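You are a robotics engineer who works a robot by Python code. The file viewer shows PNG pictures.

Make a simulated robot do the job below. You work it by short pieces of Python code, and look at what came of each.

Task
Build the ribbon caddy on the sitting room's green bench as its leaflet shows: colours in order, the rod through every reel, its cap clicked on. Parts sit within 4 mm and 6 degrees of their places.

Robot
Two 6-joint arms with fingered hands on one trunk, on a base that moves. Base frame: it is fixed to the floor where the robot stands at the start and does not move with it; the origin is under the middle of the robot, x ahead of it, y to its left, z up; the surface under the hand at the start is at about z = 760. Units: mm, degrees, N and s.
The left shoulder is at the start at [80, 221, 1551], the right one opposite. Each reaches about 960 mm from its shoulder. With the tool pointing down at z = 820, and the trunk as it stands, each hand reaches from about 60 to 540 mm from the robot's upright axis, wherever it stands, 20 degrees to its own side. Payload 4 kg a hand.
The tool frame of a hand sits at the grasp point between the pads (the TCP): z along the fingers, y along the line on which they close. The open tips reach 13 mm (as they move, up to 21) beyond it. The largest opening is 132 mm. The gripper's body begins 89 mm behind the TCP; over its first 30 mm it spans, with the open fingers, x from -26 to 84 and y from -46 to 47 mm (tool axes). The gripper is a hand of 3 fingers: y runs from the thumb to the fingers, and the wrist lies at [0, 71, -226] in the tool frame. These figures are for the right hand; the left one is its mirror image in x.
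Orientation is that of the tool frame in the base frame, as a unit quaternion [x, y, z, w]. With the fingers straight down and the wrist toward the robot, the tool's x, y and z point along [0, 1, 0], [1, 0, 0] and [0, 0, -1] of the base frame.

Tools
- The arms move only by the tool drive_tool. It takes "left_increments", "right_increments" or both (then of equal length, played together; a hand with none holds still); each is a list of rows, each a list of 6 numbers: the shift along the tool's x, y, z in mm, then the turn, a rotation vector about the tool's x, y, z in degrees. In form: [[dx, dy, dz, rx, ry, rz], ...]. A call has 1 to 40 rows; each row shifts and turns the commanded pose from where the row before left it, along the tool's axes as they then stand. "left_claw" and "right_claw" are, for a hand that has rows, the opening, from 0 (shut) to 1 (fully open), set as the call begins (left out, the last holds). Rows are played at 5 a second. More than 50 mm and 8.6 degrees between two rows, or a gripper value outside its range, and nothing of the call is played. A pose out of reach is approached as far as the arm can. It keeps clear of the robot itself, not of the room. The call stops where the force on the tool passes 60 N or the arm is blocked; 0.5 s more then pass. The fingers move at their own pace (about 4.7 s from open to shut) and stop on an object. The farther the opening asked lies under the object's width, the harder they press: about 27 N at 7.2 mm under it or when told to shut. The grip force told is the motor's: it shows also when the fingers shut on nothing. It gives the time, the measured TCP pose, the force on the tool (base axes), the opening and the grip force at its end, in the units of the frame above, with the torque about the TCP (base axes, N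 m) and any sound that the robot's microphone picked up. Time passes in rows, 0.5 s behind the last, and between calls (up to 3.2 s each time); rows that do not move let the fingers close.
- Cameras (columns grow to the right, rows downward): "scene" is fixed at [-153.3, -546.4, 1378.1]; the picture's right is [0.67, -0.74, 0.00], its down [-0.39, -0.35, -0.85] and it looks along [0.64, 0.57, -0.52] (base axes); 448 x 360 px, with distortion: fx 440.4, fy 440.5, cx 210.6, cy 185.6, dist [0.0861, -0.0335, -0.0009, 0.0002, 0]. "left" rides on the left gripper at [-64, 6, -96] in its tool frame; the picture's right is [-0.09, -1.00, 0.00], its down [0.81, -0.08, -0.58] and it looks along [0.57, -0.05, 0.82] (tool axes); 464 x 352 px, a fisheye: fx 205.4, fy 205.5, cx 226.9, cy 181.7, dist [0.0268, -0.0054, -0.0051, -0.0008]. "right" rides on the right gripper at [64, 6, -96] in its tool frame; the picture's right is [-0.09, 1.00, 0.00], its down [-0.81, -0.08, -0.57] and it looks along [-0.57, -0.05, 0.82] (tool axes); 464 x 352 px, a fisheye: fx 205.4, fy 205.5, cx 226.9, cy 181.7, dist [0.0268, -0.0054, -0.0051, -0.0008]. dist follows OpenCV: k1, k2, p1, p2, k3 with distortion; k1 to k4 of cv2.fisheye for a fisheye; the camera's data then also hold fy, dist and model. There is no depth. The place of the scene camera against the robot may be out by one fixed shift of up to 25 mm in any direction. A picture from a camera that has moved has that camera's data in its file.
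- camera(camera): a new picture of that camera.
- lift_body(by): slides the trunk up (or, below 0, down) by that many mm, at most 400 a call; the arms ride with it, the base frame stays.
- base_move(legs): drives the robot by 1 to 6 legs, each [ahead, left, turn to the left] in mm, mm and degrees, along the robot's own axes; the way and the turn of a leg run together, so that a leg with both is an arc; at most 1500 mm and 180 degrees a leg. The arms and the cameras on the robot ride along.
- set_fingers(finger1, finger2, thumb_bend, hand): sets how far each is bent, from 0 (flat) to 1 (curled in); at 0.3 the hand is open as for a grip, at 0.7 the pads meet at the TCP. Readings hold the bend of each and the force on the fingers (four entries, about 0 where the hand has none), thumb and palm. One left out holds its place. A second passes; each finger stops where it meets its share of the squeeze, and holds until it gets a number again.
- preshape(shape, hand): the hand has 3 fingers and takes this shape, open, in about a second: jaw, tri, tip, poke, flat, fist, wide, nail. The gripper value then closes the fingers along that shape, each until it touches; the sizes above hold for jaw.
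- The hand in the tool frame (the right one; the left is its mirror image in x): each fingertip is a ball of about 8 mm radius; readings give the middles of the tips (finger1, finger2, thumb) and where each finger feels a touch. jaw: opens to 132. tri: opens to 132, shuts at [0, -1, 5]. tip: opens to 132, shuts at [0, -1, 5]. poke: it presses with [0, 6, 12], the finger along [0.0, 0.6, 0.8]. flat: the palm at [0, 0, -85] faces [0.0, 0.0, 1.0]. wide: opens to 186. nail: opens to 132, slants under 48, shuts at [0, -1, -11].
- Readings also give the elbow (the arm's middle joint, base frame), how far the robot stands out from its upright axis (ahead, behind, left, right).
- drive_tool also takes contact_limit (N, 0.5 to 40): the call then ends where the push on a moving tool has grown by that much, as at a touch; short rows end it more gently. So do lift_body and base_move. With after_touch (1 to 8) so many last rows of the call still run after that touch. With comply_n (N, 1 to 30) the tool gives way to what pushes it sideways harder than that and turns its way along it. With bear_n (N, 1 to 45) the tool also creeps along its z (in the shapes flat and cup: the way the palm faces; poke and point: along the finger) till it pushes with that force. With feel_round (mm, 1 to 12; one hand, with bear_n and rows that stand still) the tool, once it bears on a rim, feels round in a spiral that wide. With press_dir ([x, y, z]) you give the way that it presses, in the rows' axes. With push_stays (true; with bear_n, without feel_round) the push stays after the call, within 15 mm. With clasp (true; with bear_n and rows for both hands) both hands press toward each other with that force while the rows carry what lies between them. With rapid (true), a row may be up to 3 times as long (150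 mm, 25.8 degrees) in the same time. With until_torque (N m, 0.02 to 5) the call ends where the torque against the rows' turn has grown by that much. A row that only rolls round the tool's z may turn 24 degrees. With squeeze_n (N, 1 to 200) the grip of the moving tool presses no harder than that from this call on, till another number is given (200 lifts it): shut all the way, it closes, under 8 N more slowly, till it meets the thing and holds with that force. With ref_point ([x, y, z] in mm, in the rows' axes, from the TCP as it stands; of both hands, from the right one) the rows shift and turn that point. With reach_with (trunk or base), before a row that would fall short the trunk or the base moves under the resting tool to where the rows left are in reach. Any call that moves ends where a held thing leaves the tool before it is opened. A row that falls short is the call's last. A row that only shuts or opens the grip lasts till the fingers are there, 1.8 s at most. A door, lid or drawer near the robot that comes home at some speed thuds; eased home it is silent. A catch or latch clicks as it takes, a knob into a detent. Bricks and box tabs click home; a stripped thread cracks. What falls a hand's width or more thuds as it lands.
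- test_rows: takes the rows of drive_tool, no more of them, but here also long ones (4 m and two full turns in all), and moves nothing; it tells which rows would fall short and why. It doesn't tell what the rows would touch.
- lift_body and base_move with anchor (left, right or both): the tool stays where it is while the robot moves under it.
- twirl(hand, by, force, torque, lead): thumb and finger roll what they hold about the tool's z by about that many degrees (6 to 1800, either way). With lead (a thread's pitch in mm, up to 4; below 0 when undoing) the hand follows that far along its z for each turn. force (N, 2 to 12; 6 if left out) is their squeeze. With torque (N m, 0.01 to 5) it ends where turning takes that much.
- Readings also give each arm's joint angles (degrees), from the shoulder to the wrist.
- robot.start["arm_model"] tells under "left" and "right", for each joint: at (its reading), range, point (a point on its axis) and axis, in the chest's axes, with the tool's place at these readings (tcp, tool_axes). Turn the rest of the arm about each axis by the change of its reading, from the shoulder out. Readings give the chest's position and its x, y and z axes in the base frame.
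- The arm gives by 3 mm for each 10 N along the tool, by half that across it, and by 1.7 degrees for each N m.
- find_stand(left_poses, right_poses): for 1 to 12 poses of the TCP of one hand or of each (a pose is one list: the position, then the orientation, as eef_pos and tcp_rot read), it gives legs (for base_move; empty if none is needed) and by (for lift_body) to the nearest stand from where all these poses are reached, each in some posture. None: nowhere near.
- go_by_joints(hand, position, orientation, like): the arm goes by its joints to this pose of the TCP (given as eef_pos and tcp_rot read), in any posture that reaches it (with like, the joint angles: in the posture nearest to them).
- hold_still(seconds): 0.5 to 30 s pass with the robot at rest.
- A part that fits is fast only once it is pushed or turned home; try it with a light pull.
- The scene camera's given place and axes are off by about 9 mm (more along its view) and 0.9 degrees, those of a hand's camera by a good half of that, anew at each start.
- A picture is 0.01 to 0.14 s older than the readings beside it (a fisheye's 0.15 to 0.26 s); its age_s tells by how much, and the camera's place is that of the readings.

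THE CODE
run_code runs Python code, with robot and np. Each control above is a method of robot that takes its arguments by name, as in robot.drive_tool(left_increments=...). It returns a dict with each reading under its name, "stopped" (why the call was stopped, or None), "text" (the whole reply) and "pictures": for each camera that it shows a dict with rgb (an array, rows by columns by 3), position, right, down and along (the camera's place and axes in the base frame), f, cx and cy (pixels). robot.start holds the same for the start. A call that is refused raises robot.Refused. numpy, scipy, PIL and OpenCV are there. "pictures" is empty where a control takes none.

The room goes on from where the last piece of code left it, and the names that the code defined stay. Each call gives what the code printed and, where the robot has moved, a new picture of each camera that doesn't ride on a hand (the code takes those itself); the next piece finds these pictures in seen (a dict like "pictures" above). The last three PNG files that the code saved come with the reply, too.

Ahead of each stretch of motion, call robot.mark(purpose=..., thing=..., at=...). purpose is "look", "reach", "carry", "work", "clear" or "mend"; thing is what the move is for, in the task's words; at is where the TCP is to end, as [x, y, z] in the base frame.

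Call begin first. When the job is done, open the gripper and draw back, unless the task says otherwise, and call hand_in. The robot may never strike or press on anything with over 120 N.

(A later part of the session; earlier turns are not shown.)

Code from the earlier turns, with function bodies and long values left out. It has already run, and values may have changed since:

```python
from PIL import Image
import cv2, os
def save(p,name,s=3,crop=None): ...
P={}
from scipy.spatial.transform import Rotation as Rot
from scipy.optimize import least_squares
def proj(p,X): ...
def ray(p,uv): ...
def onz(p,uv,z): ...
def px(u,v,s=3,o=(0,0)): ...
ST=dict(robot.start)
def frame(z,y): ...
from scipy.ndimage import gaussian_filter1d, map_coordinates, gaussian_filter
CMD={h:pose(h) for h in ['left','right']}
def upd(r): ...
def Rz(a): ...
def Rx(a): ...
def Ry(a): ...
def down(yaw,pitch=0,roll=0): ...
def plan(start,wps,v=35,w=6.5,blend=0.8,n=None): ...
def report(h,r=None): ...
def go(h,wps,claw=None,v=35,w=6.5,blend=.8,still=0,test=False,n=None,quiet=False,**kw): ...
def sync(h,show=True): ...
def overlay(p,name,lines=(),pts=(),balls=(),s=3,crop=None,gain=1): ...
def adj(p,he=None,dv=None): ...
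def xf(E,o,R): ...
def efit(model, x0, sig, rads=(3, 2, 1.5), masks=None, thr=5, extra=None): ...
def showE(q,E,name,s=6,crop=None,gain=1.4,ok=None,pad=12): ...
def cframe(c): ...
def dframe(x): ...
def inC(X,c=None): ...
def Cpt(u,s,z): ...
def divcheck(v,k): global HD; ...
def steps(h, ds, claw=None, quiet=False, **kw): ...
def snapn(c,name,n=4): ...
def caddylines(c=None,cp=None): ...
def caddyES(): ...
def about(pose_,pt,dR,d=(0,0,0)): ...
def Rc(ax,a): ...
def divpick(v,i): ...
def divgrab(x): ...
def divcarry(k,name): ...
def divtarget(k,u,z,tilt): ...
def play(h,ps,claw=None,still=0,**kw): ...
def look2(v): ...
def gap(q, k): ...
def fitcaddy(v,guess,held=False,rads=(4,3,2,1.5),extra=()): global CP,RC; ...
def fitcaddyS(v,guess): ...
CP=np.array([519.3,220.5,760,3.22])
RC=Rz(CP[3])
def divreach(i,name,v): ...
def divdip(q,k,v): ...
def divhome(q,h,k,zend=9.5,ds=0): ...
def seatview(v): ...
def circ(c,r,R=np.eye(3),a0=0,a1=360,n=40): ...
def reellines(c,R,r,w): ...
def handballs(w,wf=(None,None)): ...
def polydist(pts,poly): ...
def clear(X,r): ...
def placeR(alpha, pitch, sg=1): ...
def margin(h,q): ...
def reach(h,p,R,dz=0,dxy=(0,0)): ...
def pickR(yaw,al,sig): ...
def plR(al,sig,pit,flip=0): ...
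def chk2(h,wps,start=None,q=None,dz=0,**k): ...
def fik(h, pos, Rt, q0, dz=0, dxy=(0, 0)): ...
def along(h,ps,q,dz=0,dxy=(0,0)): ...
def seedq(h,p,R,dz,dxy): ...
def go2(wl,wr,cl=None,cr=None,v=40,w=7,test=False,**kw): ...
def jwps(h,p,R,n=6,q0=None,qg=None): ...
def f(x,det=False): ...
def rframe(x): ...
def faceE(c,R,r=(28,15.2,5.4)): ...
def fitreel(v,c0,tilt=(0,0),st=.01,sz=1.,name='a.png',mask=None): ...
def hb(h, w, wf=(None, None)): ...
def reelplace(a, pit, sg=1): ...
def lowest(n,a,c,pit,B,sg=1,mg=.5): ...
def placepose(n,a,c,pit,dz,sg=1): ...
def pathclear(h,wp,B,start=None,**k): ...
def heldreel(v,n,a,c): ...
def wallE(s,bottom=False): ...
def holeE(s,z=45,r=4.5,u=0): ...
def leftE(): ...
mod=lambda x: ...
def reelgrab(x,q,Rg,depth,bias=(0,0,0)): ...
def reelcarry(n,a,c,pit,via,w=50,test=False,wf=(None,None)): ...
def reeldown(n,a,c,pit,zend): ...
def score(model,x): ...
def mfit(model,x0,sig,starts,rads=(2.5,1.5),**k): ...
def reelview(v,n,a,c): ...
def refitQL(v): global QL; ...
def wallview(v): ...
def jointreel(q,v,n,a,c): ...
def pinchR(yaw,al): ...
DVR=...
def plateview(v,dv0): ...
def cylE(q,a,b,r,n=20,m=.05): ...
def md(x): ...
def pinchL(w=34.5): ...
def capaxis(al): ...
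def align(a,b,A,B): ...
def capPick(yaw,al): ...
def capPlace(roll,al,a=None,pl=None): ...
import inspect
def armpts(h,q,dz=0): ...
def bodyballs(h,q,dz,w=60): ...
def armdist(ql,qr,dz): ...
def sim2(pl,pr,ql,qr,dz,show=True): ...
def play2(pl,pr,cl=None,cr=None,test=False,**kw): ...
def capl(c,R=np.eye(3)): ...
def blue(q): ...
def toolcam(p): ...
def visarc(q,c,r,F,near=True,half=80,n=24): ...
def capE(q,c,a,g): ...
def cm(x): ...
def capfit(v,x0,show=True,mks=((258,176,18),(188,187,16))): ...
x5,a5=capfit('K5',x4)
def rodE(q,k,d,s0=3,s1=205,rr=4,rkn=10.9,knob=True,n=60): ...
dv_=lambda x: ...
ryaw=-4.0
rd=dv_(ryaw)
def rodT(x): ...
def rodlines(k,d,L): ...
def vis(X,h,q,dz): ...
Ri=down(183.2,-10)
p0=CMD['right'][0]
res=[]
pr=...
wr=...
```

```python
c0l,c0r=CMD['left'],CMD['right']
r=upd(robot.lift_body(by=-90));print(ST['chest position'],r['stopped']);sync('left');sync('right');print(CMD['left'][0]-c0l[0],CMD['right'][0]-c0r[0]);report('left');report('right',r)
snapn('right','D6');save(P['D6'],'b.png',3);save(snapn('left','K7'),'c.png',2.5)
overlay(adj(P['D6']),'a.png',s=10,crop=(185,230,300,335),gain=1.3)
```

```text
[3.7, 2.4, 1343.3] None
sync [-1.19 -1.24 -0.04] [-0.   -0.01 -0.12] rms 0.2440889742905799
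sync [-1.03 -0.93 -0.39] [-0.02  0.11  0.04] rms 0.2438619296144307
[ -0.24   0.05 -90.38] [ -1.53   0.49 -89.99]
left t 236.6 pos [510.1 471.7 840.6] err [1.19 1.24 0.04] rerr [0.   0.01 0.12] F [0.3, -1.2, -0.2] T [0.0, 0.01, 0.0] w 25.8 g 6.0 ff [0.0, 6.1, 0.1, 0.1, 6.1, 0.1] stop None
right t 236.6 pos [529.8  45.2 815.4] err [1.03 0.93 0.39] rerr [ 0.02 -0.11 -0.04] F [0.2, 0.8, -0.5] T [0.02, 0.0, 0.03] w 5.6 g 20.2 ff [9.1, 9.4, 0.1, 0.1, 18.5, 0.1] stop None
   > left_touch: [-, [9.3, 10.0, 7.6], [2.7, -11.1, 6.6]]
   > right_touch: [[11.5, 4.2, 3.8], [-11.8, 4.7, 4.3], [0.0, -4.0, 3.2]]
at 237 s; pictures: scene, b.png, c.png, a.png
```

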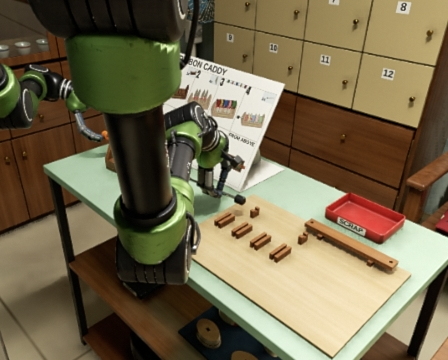

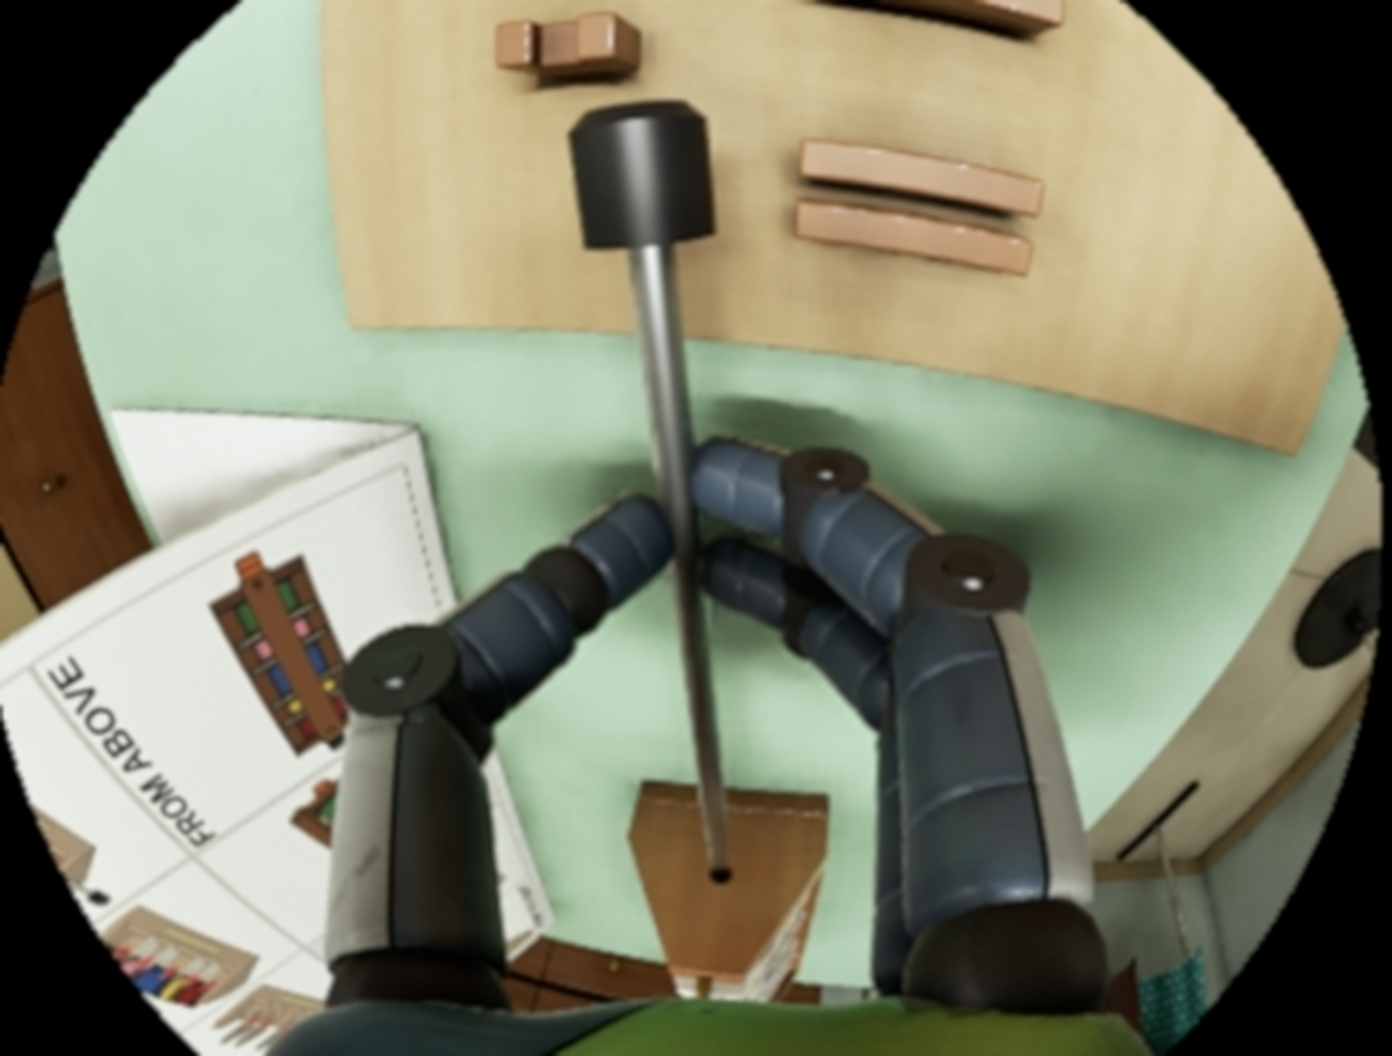

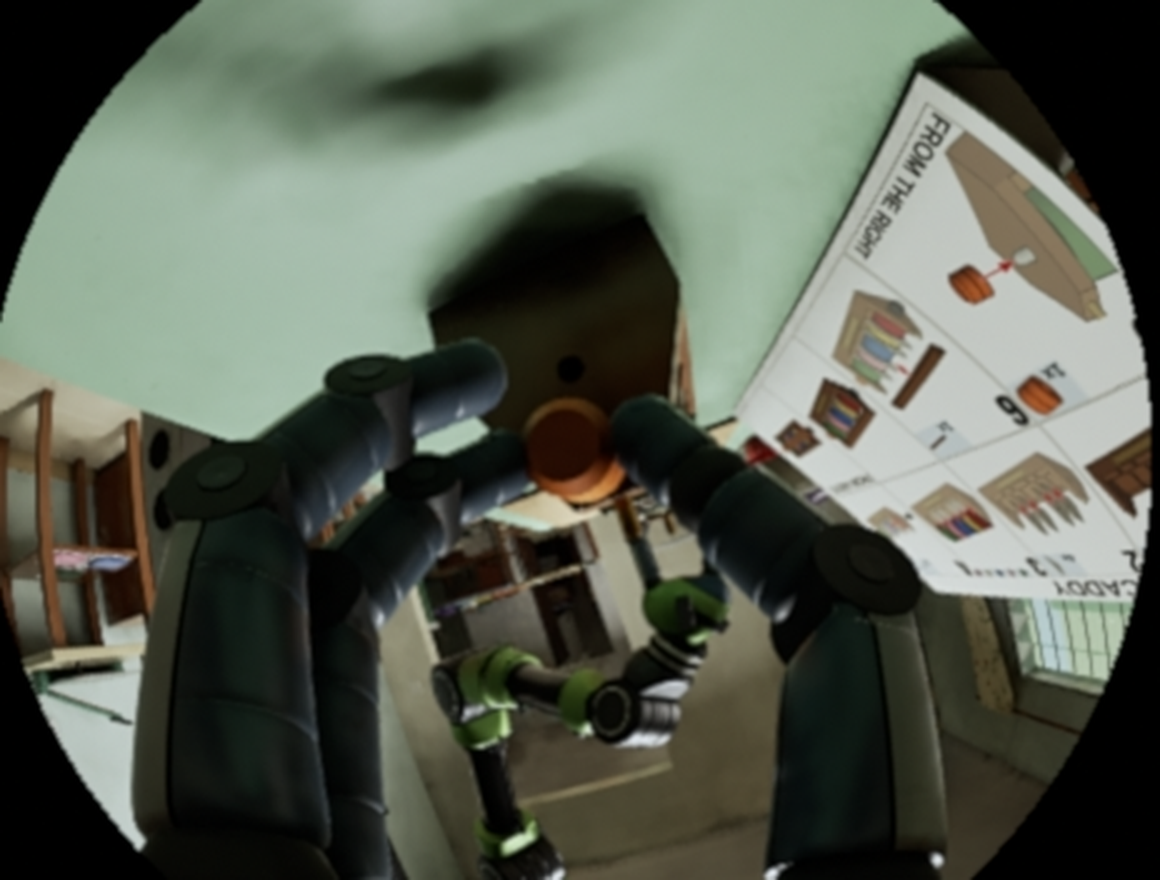

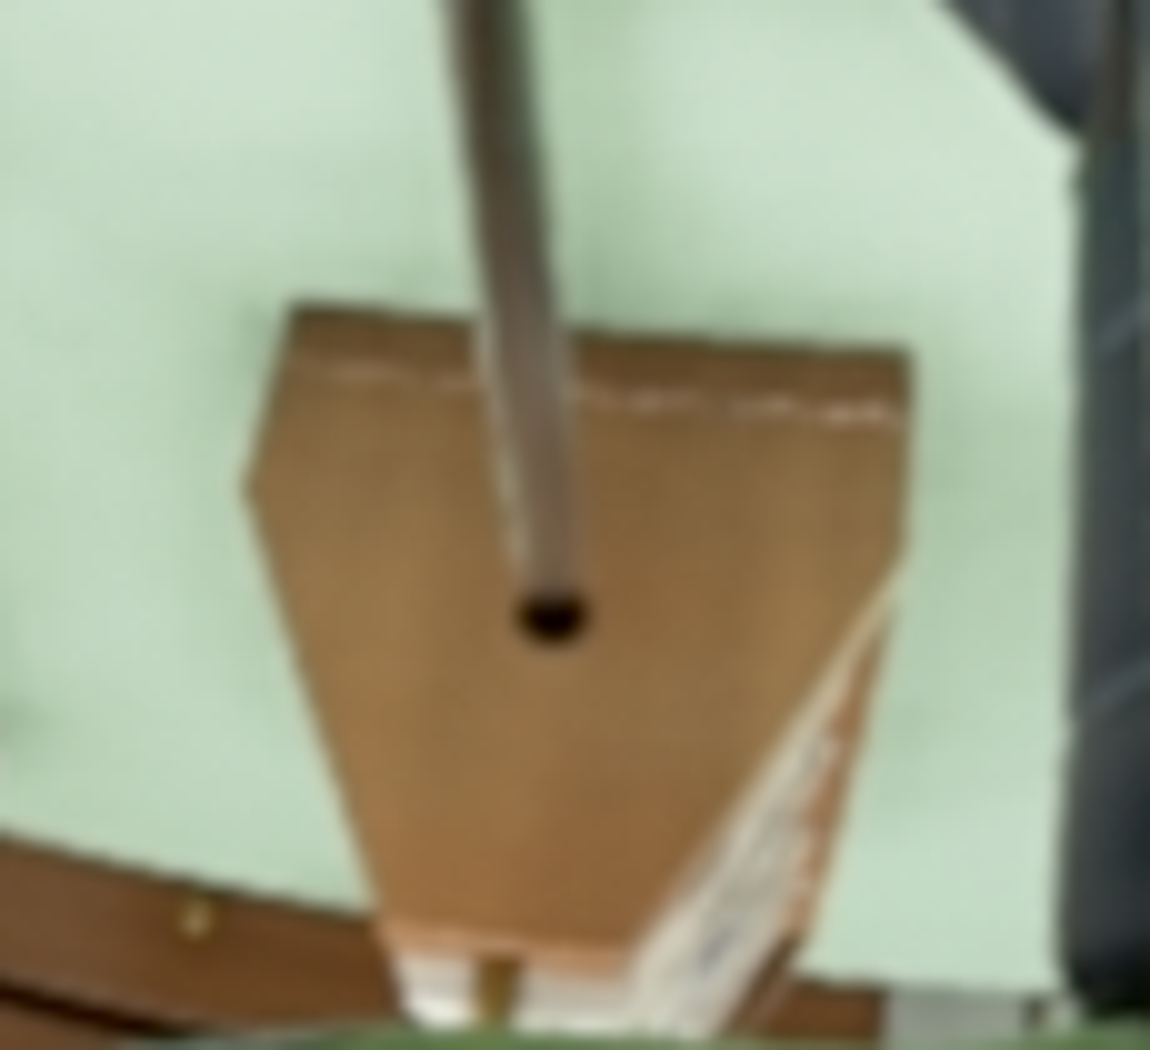

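```python
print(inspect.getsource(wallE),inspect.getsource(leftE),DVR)
def rmask(p,extra=()):
    m=np.zeros((352,464),'uint8');cv2.fillPoly(m,[np.array([[226,225],[241,225],[247,291],[233,291]])],1);m[329:]=1;return m>0
def wallR(v,show=True):
    p=P[v];E=xf(np.r_[wallE(0,True),holeE(0,44.4,4.75)],*cframe(CP))
    p['dv']=mfit(lambda x:[(adj(p,None,x),E)],DVR,[1.5,1.5,1.,.15,.15,.15],[[0,0,0],[0,2,0],[0,-2,0],[1.5,0,0],[-1.5,0,0]],rads=(3,2,1.5),masks=[rmask(p)]);q=adj(p)
    if show:showE(q,E,'a.png',s=10,gain=1.2,ok=efit.M[0][2])
    print('cmd-true',p['cmd'][0]-q['T'][0]);return q
q6=wallR('D6')
t6=toolcam(P['D6']);mk=np.zeros((352,464),'uint8');mk[140:205]=1;mk[262:]=1
xr=efit(lambda x:[(t6,rodE(t6,*rodT(x),rr=x[5],rkn=x[6]))],[57.6,0,4,0,0,3.8,10.5],[2,2,.01,1,.01,.5,.5],rads=(2,1.5,1.2),masks=[mk>0]);print(xr,efit.sd,efit.res)
showE(t6,rodE(t6,*rodT(xr),rr=xr[5],rkn=xr[6]),'b.png',s=5,gain=1,ok=efit.M[0][2])
def lmask():
    m=np.zeros((352,464),'uint8');cv2.fillPoly(m,[np.array([[0,160],[130,135],[195,130],[208,150],[205,165],[215,158],[262,153],[464,300],[464,352],[0,352]])],1);return m>0
def wallL(v,dv0=[-2.5,-.5,-.6,.27,-.04,.29],hole=True,show=True):
    p=P[v];E=xf(np.r_[wallE(198.8,False),holeE(198.8,44.4,4.75)] if hole else wallE(198.8,False),*cframe(CP))
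    p['dv']=mfit(lambda x:[(adj(p,None,x),E)],dv0,[2,2,1.5,.25,.25,.25],[[0,0,0],[0,2,0],[0,-2,0],[2,0,0],[-1.5,0,0]],rads=(4,2.5,1.5),masks=[lmask()]);q=adj(p)
    if show:showE(q,E,'c.png',s=8,gain=2.5,ok=efit.M[0][2])
    print('cmd-true',p['cmd'][0]-q['T'][0]);return q
q7=wallL('K7');x7,a7=capfit('K7',x5,False)
k,d=rodT(xr);o,R=q6['T'];print('knob',inC(o+R@k),'tip',inC(o+R@(k+210*d)))
o,R=q7['T'];print('cap open end',inC(o+R@(x7[:3]-18*a7)),RC.T@R@a7)
```

```text
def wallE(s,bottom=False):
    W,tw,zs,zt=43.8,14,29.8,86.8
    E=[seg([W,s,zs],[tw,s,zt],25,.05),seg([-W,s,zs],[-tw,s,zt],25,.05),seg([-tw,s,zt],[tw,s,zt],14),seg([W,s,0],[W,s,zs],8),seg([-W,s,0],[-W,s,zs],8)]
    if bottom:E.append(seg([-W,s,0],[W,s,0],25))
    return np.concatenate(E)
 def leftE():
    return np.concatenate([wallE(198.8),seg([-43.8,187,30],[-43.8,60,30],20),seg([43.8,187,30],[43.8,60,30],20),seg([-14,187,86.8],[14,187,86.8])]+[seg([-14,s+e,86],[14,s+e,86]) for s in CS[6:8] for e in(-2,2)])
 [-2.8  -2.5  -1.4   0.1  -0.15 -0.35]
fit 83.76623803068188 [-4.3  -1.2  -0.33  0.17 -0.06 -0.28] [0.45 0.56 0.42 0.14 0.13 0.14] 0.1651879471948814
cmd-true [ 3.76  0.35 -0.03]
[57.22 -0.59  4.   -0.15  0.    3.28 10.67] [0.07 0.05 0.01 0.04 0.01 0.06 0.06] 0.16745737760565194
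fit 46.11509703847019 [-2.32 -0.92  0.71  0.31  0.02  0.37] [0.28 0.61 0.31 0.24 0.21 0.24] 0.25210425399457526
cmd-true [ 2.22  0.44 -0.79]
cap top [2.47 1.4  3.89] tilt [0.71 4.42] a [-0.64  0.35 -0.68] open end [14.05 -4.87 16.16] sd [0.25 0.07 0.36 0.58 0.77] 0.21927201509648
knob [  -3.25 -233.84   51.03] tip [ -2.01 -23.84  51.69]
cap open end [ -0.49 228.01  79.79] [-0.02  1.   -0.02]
at 237 s; pictures: a.png, b.png, c.png
```

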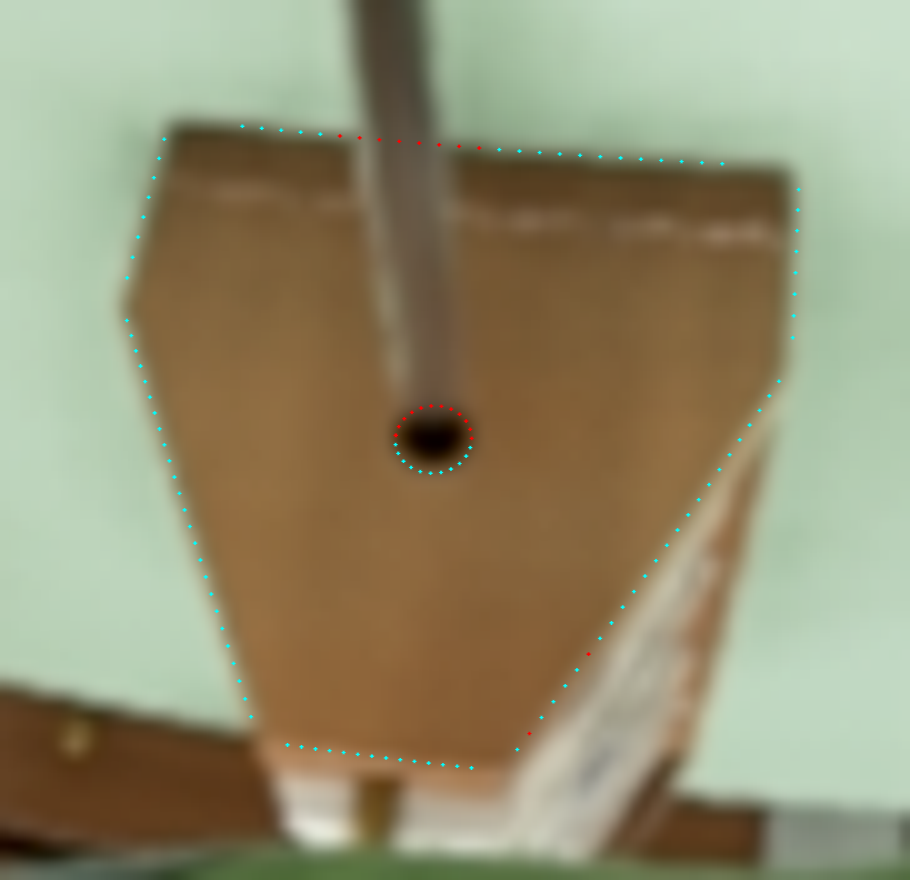

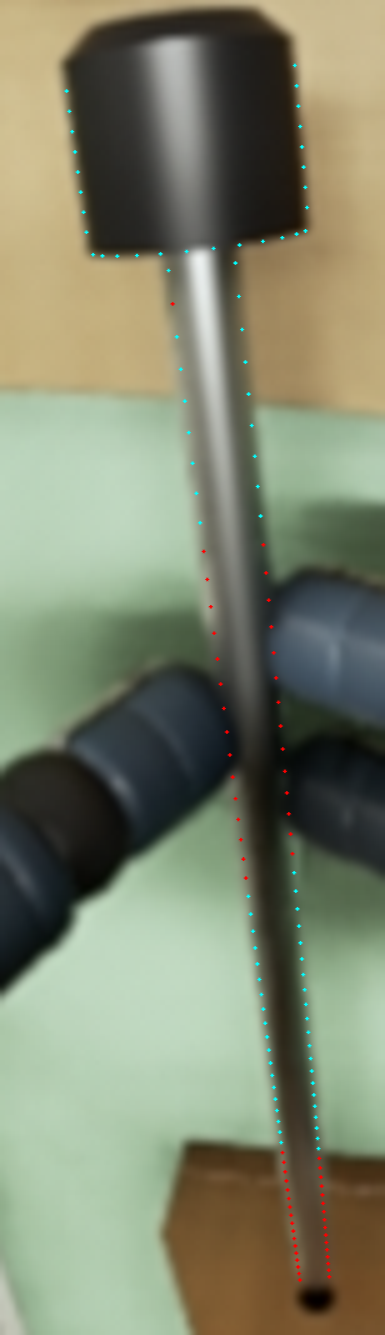

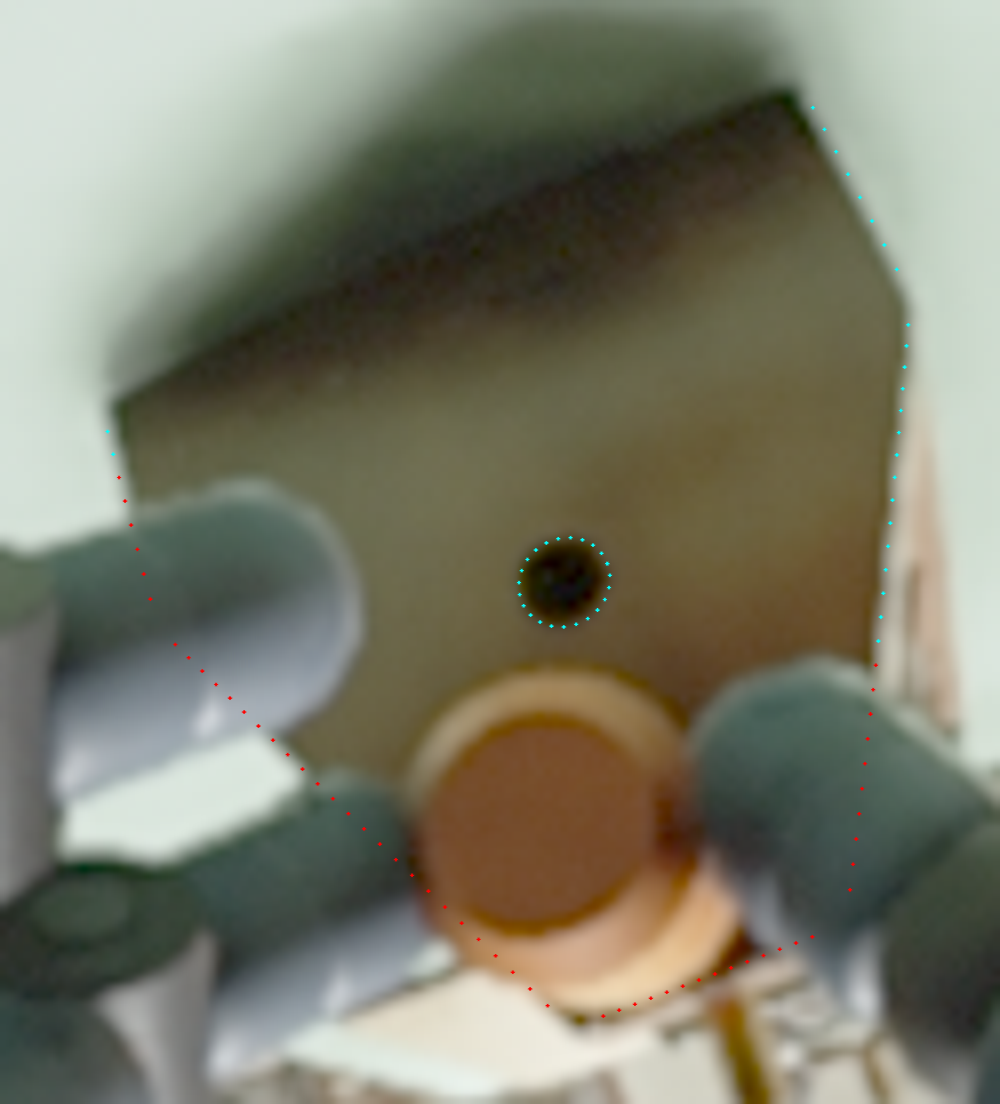

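```python
def g8(p): return cv2.cvtColor(np.clip(p['rgb'],0,255).astype('uint8'),cv2.COLOR_RGB2GRAY)
def flow(a,b,pts,win=11):
    pts=np.array(pts,'float32').reshape(-1,1,2);n,st,_=cv2.calcOpticalFlowPyrLK(g8(P[a]),g8(P[b]),pts,None,winSize=(win,win),maxLevel=1,criteria=(3,50,.001));return n[:,0]
F4=[((115,330),780),((358,237),780),((138,398),780),((378,345),780),((940,48),766),((685,828),790),((748,805),790),((862,742),789),((570,845),780),((1180,580),790),((226,585),780)]
u4=np.array([px(*u,3) for u,z in F4]);u3=flow('D4','D3',u4);print(np.round(u3-u4,2).tolist())
qa=adj(P['D4']);X=np.array([onz(qa,u,z) for u,(_,z) in zip(u4,F4)])
s=least_squares(lambda x:np.r_[(proj(adj(P['D4'],None,x),X)-u3).ravel(),x[3:]*.5],np.zeros(6),loss='soft_l1',f_scale=.2);print('D3 pose rel. D4',s.x,s.fun.std());qb=adj(P['D4'],None,s.x);qb['rgb']=P['D3']['rgb']
def knobE(q,k,d,r): return np.r_[cylE(q,k-d*2,k-d*15,r,14,0),visarc(q,k,r,frame(d,[0,.3,1]),half=70,n=12)]
for nm,q in(('D1',adj(P['D1'])),('D2',adj(P['D2'])),('D3',qb),('D4',qa)):
    x=efit(lambda x:[(q,knobE(q,np.r_[x[:2],786],rd,x[2]))],[558.4,-24.3,10.6],[3,3,1],rads=(2.5,1.5,1.2));print(nm,x,efit.sd,'cam z',q['position'][2],'tcp',q['T'][0])
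def tipv(v,u=240.5):
    a=np.array(P[v]['rgb'],float);vs=np.arange(283,294,.05);pr=np.stack([map_coordinates(a[...,c],[vs,0*vs+u],order=3) for c in range(3)],-1);g=np.linalg.norm(pr[20:]-pr[:-20],axis=1);return vs[10:-10][np.argmax(g)]
print([tipv(v) for v in('D3','D4','D5','D6')])
print(onz(qb,[240.3,tipv('D3')],786+2.2),onz(qa,[240.5,tipv('D4')],786+2.2),onz(adj(P['D1']),px(651,758,3),786+2.2))
```

```text
[[2.42, -1.27], [1.83, -0.53], [2.56, -1.75], [1.68, -1.29], [-1.9, 0.5], [-0.09, -1.83], [-0.2, -1.77], [11.01, -6.03], [0.1, -1.8], [-0.74, -0.77], [1.38, -1.99]]
D3 pose rel. D4 [-0.52 -0.01  2.25  0.16 -0.03 -0.03] 2.4399138169221213
D1 [558.46 -24.34  10.62] [0.07 0.1  0.06] cam z 932.7769326632662 tcp [553.15 -96.13 841.  ]
D2 [558.77 -24.02  10.51] [0.06 0.08 0.05] cam z 904.3549229588867 tcp [548.4  -81.93 807.55]
D3 [558.96 -25.14  10.69] [0.05 0.08 0.05] cam z 891.0433926910588 tcp [552.03 -81.91 794.05]
D4 [557.56 -25.19  10.78] [0.05 0.07 0.05] cam z 888.6066710102122 tcp [552.55 -81.9  791.8 ]
[np.float64(287.0000000000009), np.float64(288.55000000000126), np.float64(287.55000000000103), np.float64(293.4500000000024)]
[ 543.69 -232.66  788.2 ] [ 543.83 -232.92  788.2 ] [ 543.89 -231.63  788.2 ]
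at 237 s; pictures: none, as the robot has not moved
```

```python
v_=ray(t6,[240.5,288.6]);S=t6['position']+v_*(-153.3-t6['position'][0])/v_[0];print('sil',S)
TIP=np.array([-153.3,-1.0,S[2]+2.4]);KN=np.array([57.2,-.44,3.7]);print(TIP)
def truepose(h,q,v):  # transform cmd -> true from a fitted view
    c,Rc_=P[v]['cmd'];o,R=q['T'];return o-c,R@Rc_.T
OR,DR=truepose('right',q6,'D6');OL,DL=truepose('left',q7,'K7')
o,R=q6['T'];dd=RC.T@R@(TIP-KN);dd/=np.linalg.norm(dd);print('dir',np.degrees(dd),inC(o+R@TIP))
Rn=RC@Rx(.3)@Rz(np.degrees(dd[0]))@RC.T@R;pr_=Cpt(0,-5,44.2)-Rn@TIP;print(inC(pr_+Rn@KN))
aa=(a5+a7)/2;aa/=np.linalg.norm(aa);CO=np.array([13.85,-4.7,16.0])
o,R=q7['T'];w_=np.cross(R@aa,RC[:,1]);Rl=Rot.from_rotvec(w_).as_matrix()@R;pl_=Cpt(0,199.8,63)-Rl@CO
pl=plan(CMD['left'],[(pl_-OL,DL.T@Rl)],v=9);pr=plan(CMD['right'],[(pr_-OR,DR.T@Rn)],v=6)
r=play2(pl,pr)
snapn('right','D7',2);snapn('right','D7');q7r=wallR('D7');snapn('left','K8');q8=wallL('K8',P['K7']['dv'])
o,R=q7r['T'];print('knob',inC(o+R@KN),'tip',inC(o+R@TIP));o,R=q8['T'];print('cap',inC(o+R@CO))
overlay(q7r,'b.png',s=24,crop=(222,268,260,302),gain=1.6)
```

```text
sil [-153.3     0.01    4.62]
[-153.3    -1.      7.02]
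dir [ 0.51 57.29 -0.71] [ -1.45 -23.32  48.73]
[  -0.   -215.52   45.69]
left t 238.2 pos [511.3 442.2 823.2] err [-0.04  0.19 -0.75] rerr [-0.14 -0.16 -0.12] F [-0.3, -0.6, -0.3] T [0.0, -0.03, 0.01] w 25.8 g 6.2 ff [0.0, 6.2, 0.1, 0.0, 6.1, 0.0] stop None
right t 238.2 pos [531.6  63.9 809.6] err [ 1.05  1.24 -0.08] rerr [-0.34  0.03  0.1 ] F [-0.6, -0.1, -0.5] T [0.0, 0.04, 0.01] w 5.6 g 20.0 ff [9.1, 9.4, 0.0, 0.0, 18.5, 0.0] stop None
   > left_touch: [-, [9.2, 9.8, 6.6], [3.0, -11.0, 6.6]]
   > right_touch: [[10.9, 4.8, 2.2], [-11.9, 4.1, 5.0], [0.0, -4.2, 3.4]]
   > left joints allow a turn about the tool's z of: [30.0, -40.0]
   > right joints allow a turn about the tool's z of: [90.0, -20.0]
fit 84.98625379964598 [-3.34 -1.96 -0.42  0.14 -0.06 -0.32] [0.4  0.5  0.38 0.14 0.13 0.14] 0.2298372256321917
cmd-true [2.85 1.29 0.29]
fit 40.03622362246141 [-2.56 -0.77 -0.07  0.36 -0.02  0.49] [0.18 0.72 0.3  0.25 0.23 0.25] 0.3588436510575045
cmd-true [2.6  0.72 0.7 ]
knob [   0.87 -216.52   45.61] tip [ 0.78 -6.01 43.23]
cap [ -0.37 199.55  61.5 ]
at 238 s; pictures: scene, a.png, c.png, b.png
```

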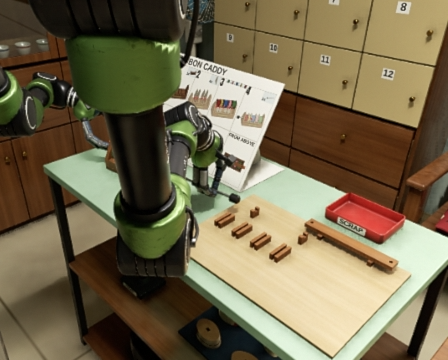

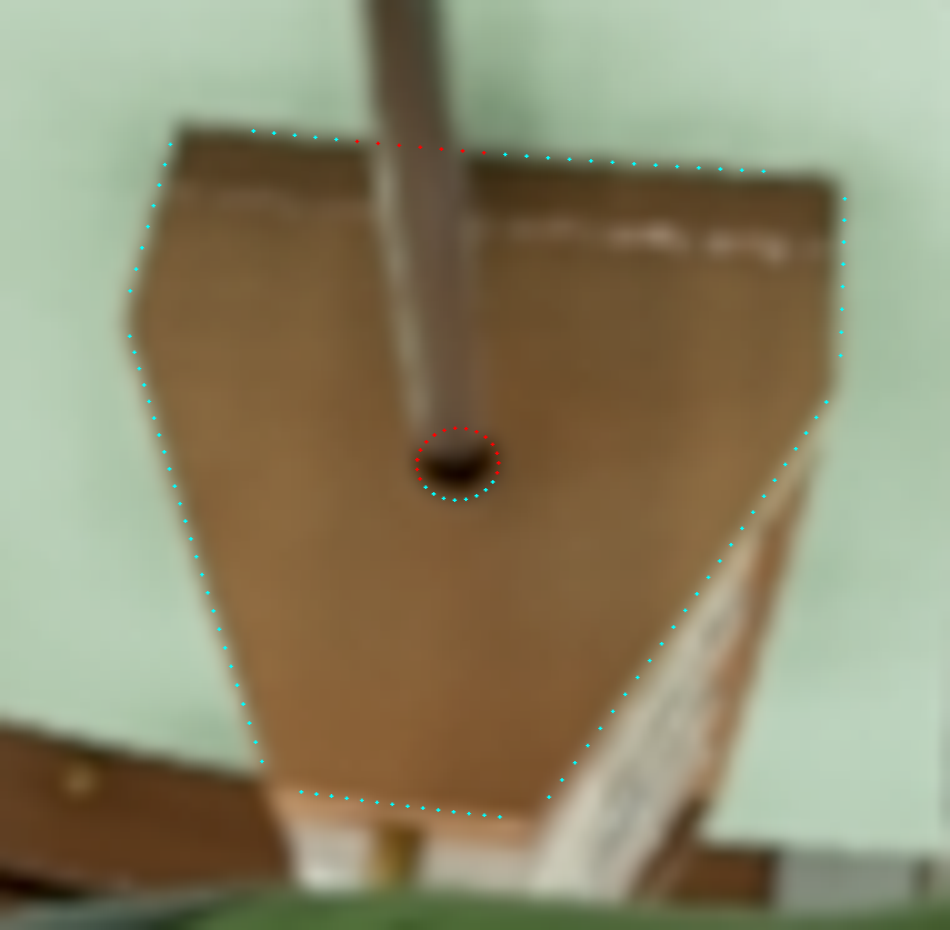

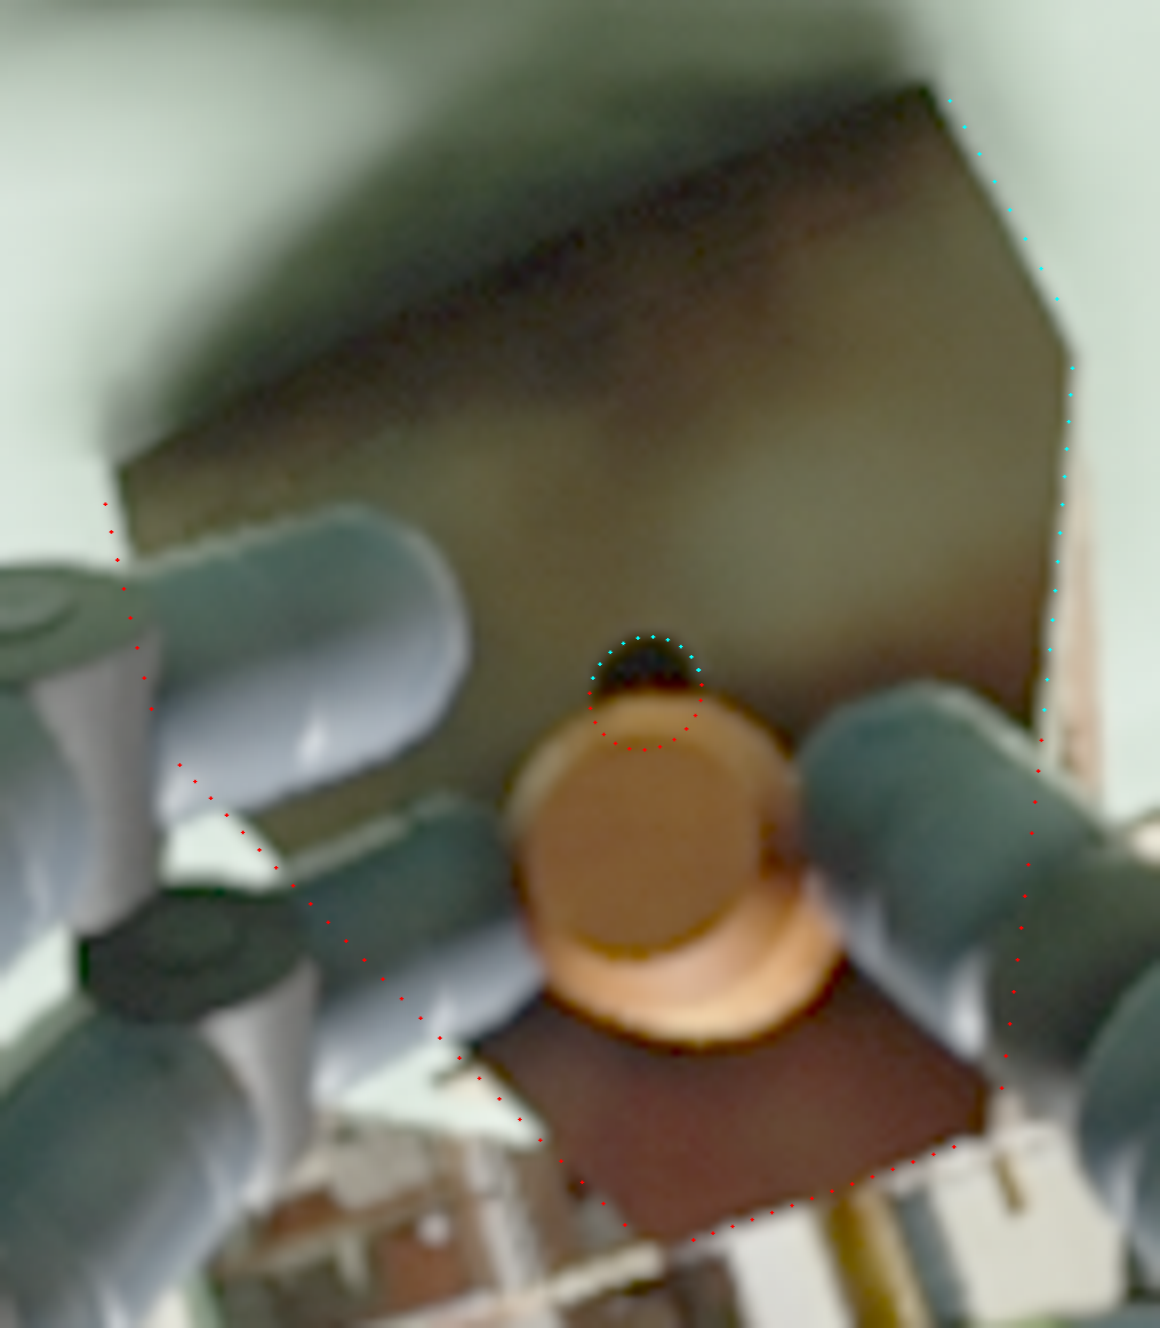

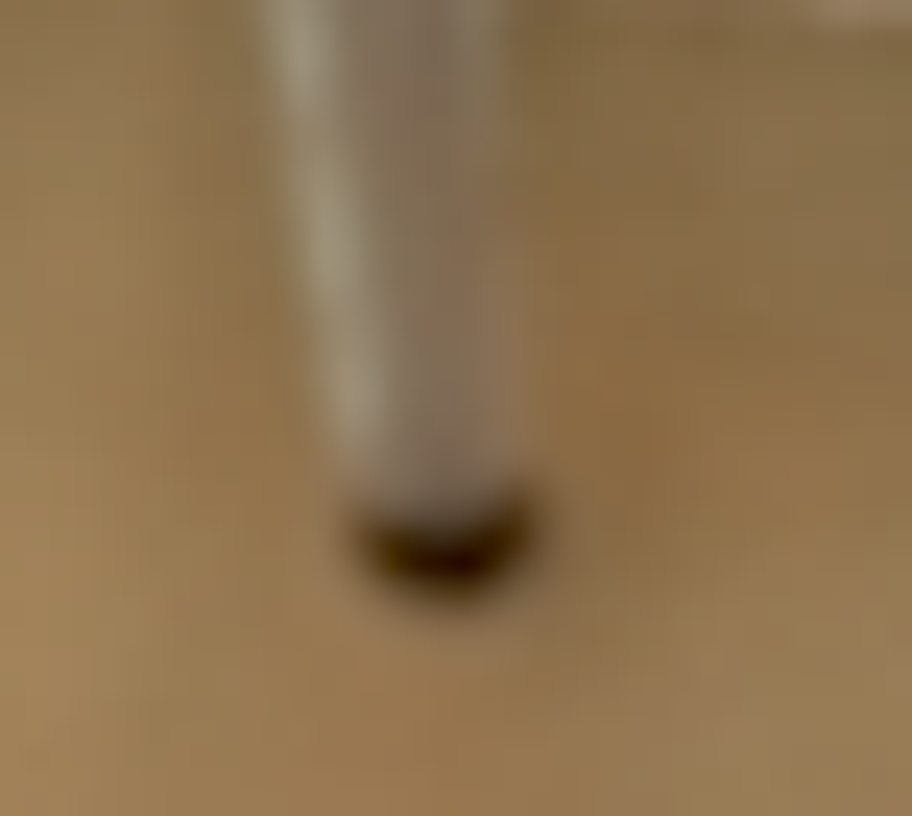

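```python
def lmask():
    m=np.zeros((352,464),'uint8')
    for pg in([[0,170],[130,143],[192,133],[205,146],[205,163],[160,182],[130,230],[0,352]],[[150,186],[203,168],[218,190],[204,201],[150,260],[120,352],[0,352]],[[240,170],[250,156],[268,156],[464,290],[464,352],[300,352],[296,246],[265,208],[245,192]]):cv2.fillPoly(m,[np.array(pg)],1)
    cv2.circle(m,(229,180),24,1,-1);return m>0
q8=wallL('K8',P['K7']['dv']);o,R=q8['T'];print('cap',inC(o+R@CO))
ES,EU=RC[:,1],RC[:,0]
robot.mark(purpose='work',thing='rod',at=[float(x) for x in CMD['right'][0]+ES*134])
p,R=CMD['right'];R2=RC@Rx(.2)@RC.T@R
r=play('right',[(p+ES*s-EU*.4,R2) for s in(3,5.5,8,10.5,13,15.5)],still=2,contact_limit=4)
snapn('right','D8',2);snapn('right','D8');overlay(adj(P['D8']),'b.png',s=24,crop=(222,268,260,302),gain=1.6)
```

```text
fit 47.62600389181035 [-2.45  0.73 -0.29  0.37 -0.01  0.42] [0.16 0.46 0.13 0.24 0.18 0.24] 0.2461363449217656
cmd-true [ 2.5  -0.78  0.91]
cap [ -0.21 201.04  61.28]
right t 240.0 pos [529.7  78.1 809.7] err [ 0.42 -0.02  0.02] rerr [ 0.02 -0.04  0.15] F [-0.3, 0.4, -1.1] T [0.02, 0.03, -0.02] w 5.7 g 19.8 ff [10.0, 9.4, 0.0, 0.0, 19.2, 0.1] stop None
   > left_mean force: [0.29, 0.5, -0.13]
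   > left_touch: [-, [9.1, 9.6, 6.8], [2.9, -10.5, 5.9]]
   > right_mean force: [0.08, 0.41, -1.37]
   > right_touch: [[11.0, 4.5, 2.9], [-12.3, 4.4, 4.2], [0.4, -3.7, 3.7]]
   > right joints allow a turn about the tool's z of: [90.0, -20.0]
at 240 s; pictures: scene, c.png, b.png
```

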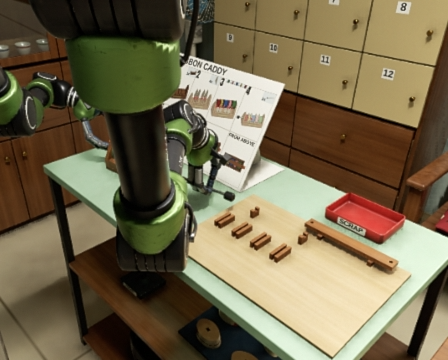

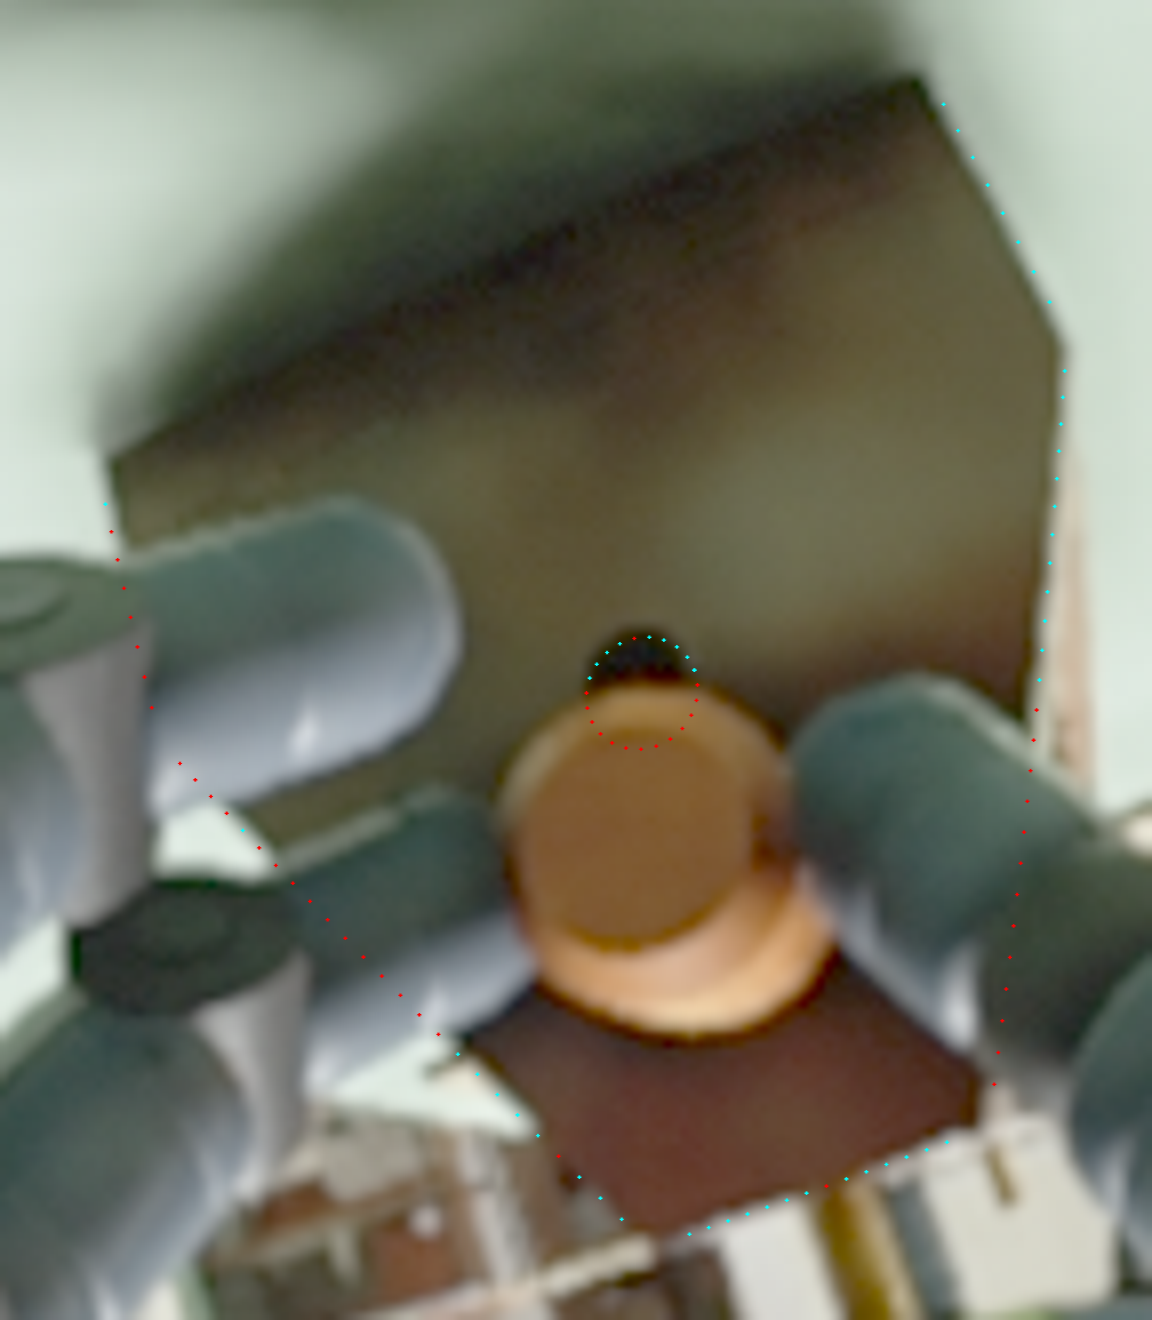

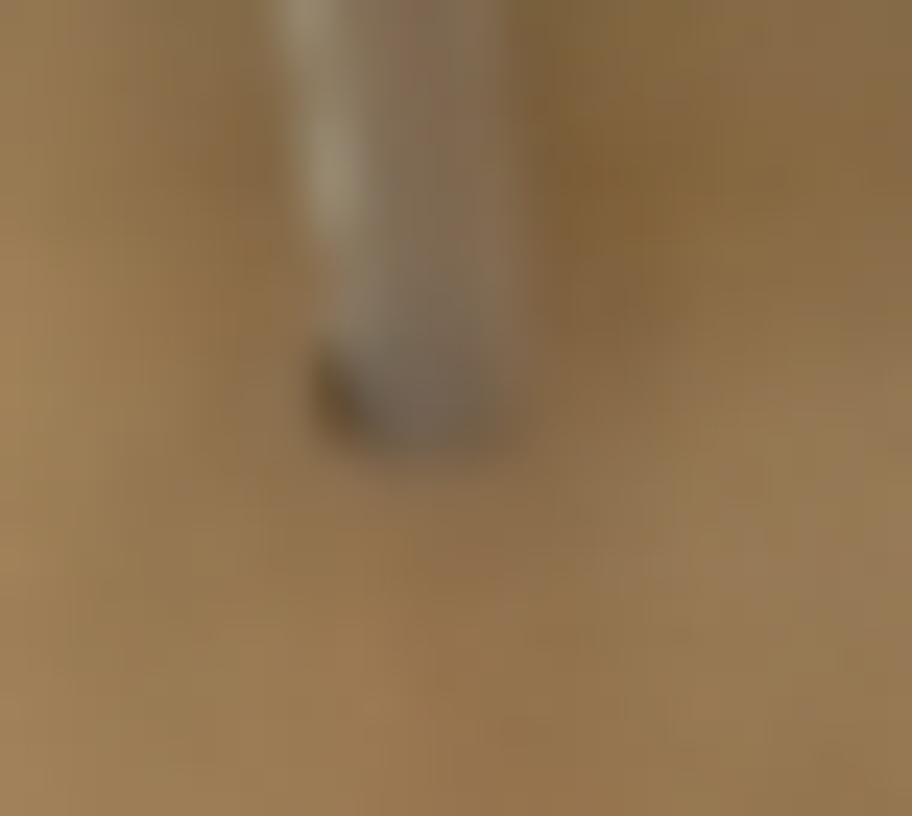

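```python
def tips_s(): return inC(CMD['right'][0]-[3.2,1.0,.2]+CMD['right'][1]@TIP)
def rodlook(v):
    snapn('right',v,2);snapn('right',v);snapn('left','K'+v);q=adj(P[v],None,np.array(P['D7']['dv']));u=proj(q,Cpt(0,0,44.4))
    a=overlay(q,None,s=6,crop=(int(u[0]-60),min(242,int(u[1]-50)),int(u[0]+60),min(242,int(u[1]-50))+110),gain=1.3,lines=caddylines(CP) if False else ());b=overlay(adj(P['K'+v]),None,s=4,crop=(150,75,300,240),gain=2.2)
    Image.fromarray(np.hstack([a,b])).save('a.png');print('tip',tips_s(),'far wall px shift',np.round(flow('K8','K'+v,[[257,85],[275,119],[224,228],[157,132]])-[[257,85],[275,119],[224,228],[157,132]],1).tolist())
r=steps('right',[ES*2.5+EU*.2-[0,0,.25]]*2+[ES*3]*2+[ES*5]*4+[ES*3]*5,contact_limit=4)
rodlook('D9')
```

```text
right t 243.1 pos [526.6 126.6 808.9] err [-0.49  2.53 -0.28] rerr [-0.14  0.11  0.06] F [-0.4, 0.9, -1.3] T [-0.02, -0.01, -0.03] w 5.3 g 20.1 ff [9.0, 9.3, 0.0, 0.1, 18.3, 0.0] stop None
   > left_touch: [-, [8.8, 10.3, 6.9], [3.1, -11.0, 5.8]]
   > right_touch: [[10.4, 4.3, 4.1], [-11.2, 3.5, 4.2], [0.4, -3.3, 3.8]]
   > right joints allow a turn about the tool's z of: [90.0, -30.0]
tip [-0.21 55.83 43.42] far wall px shift [[-0.4, -0.8], [0.2, -0.6], [1.0, 1.1], [-0.4, 0.7]]
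at 243 s; pictures: scene, a.png
```

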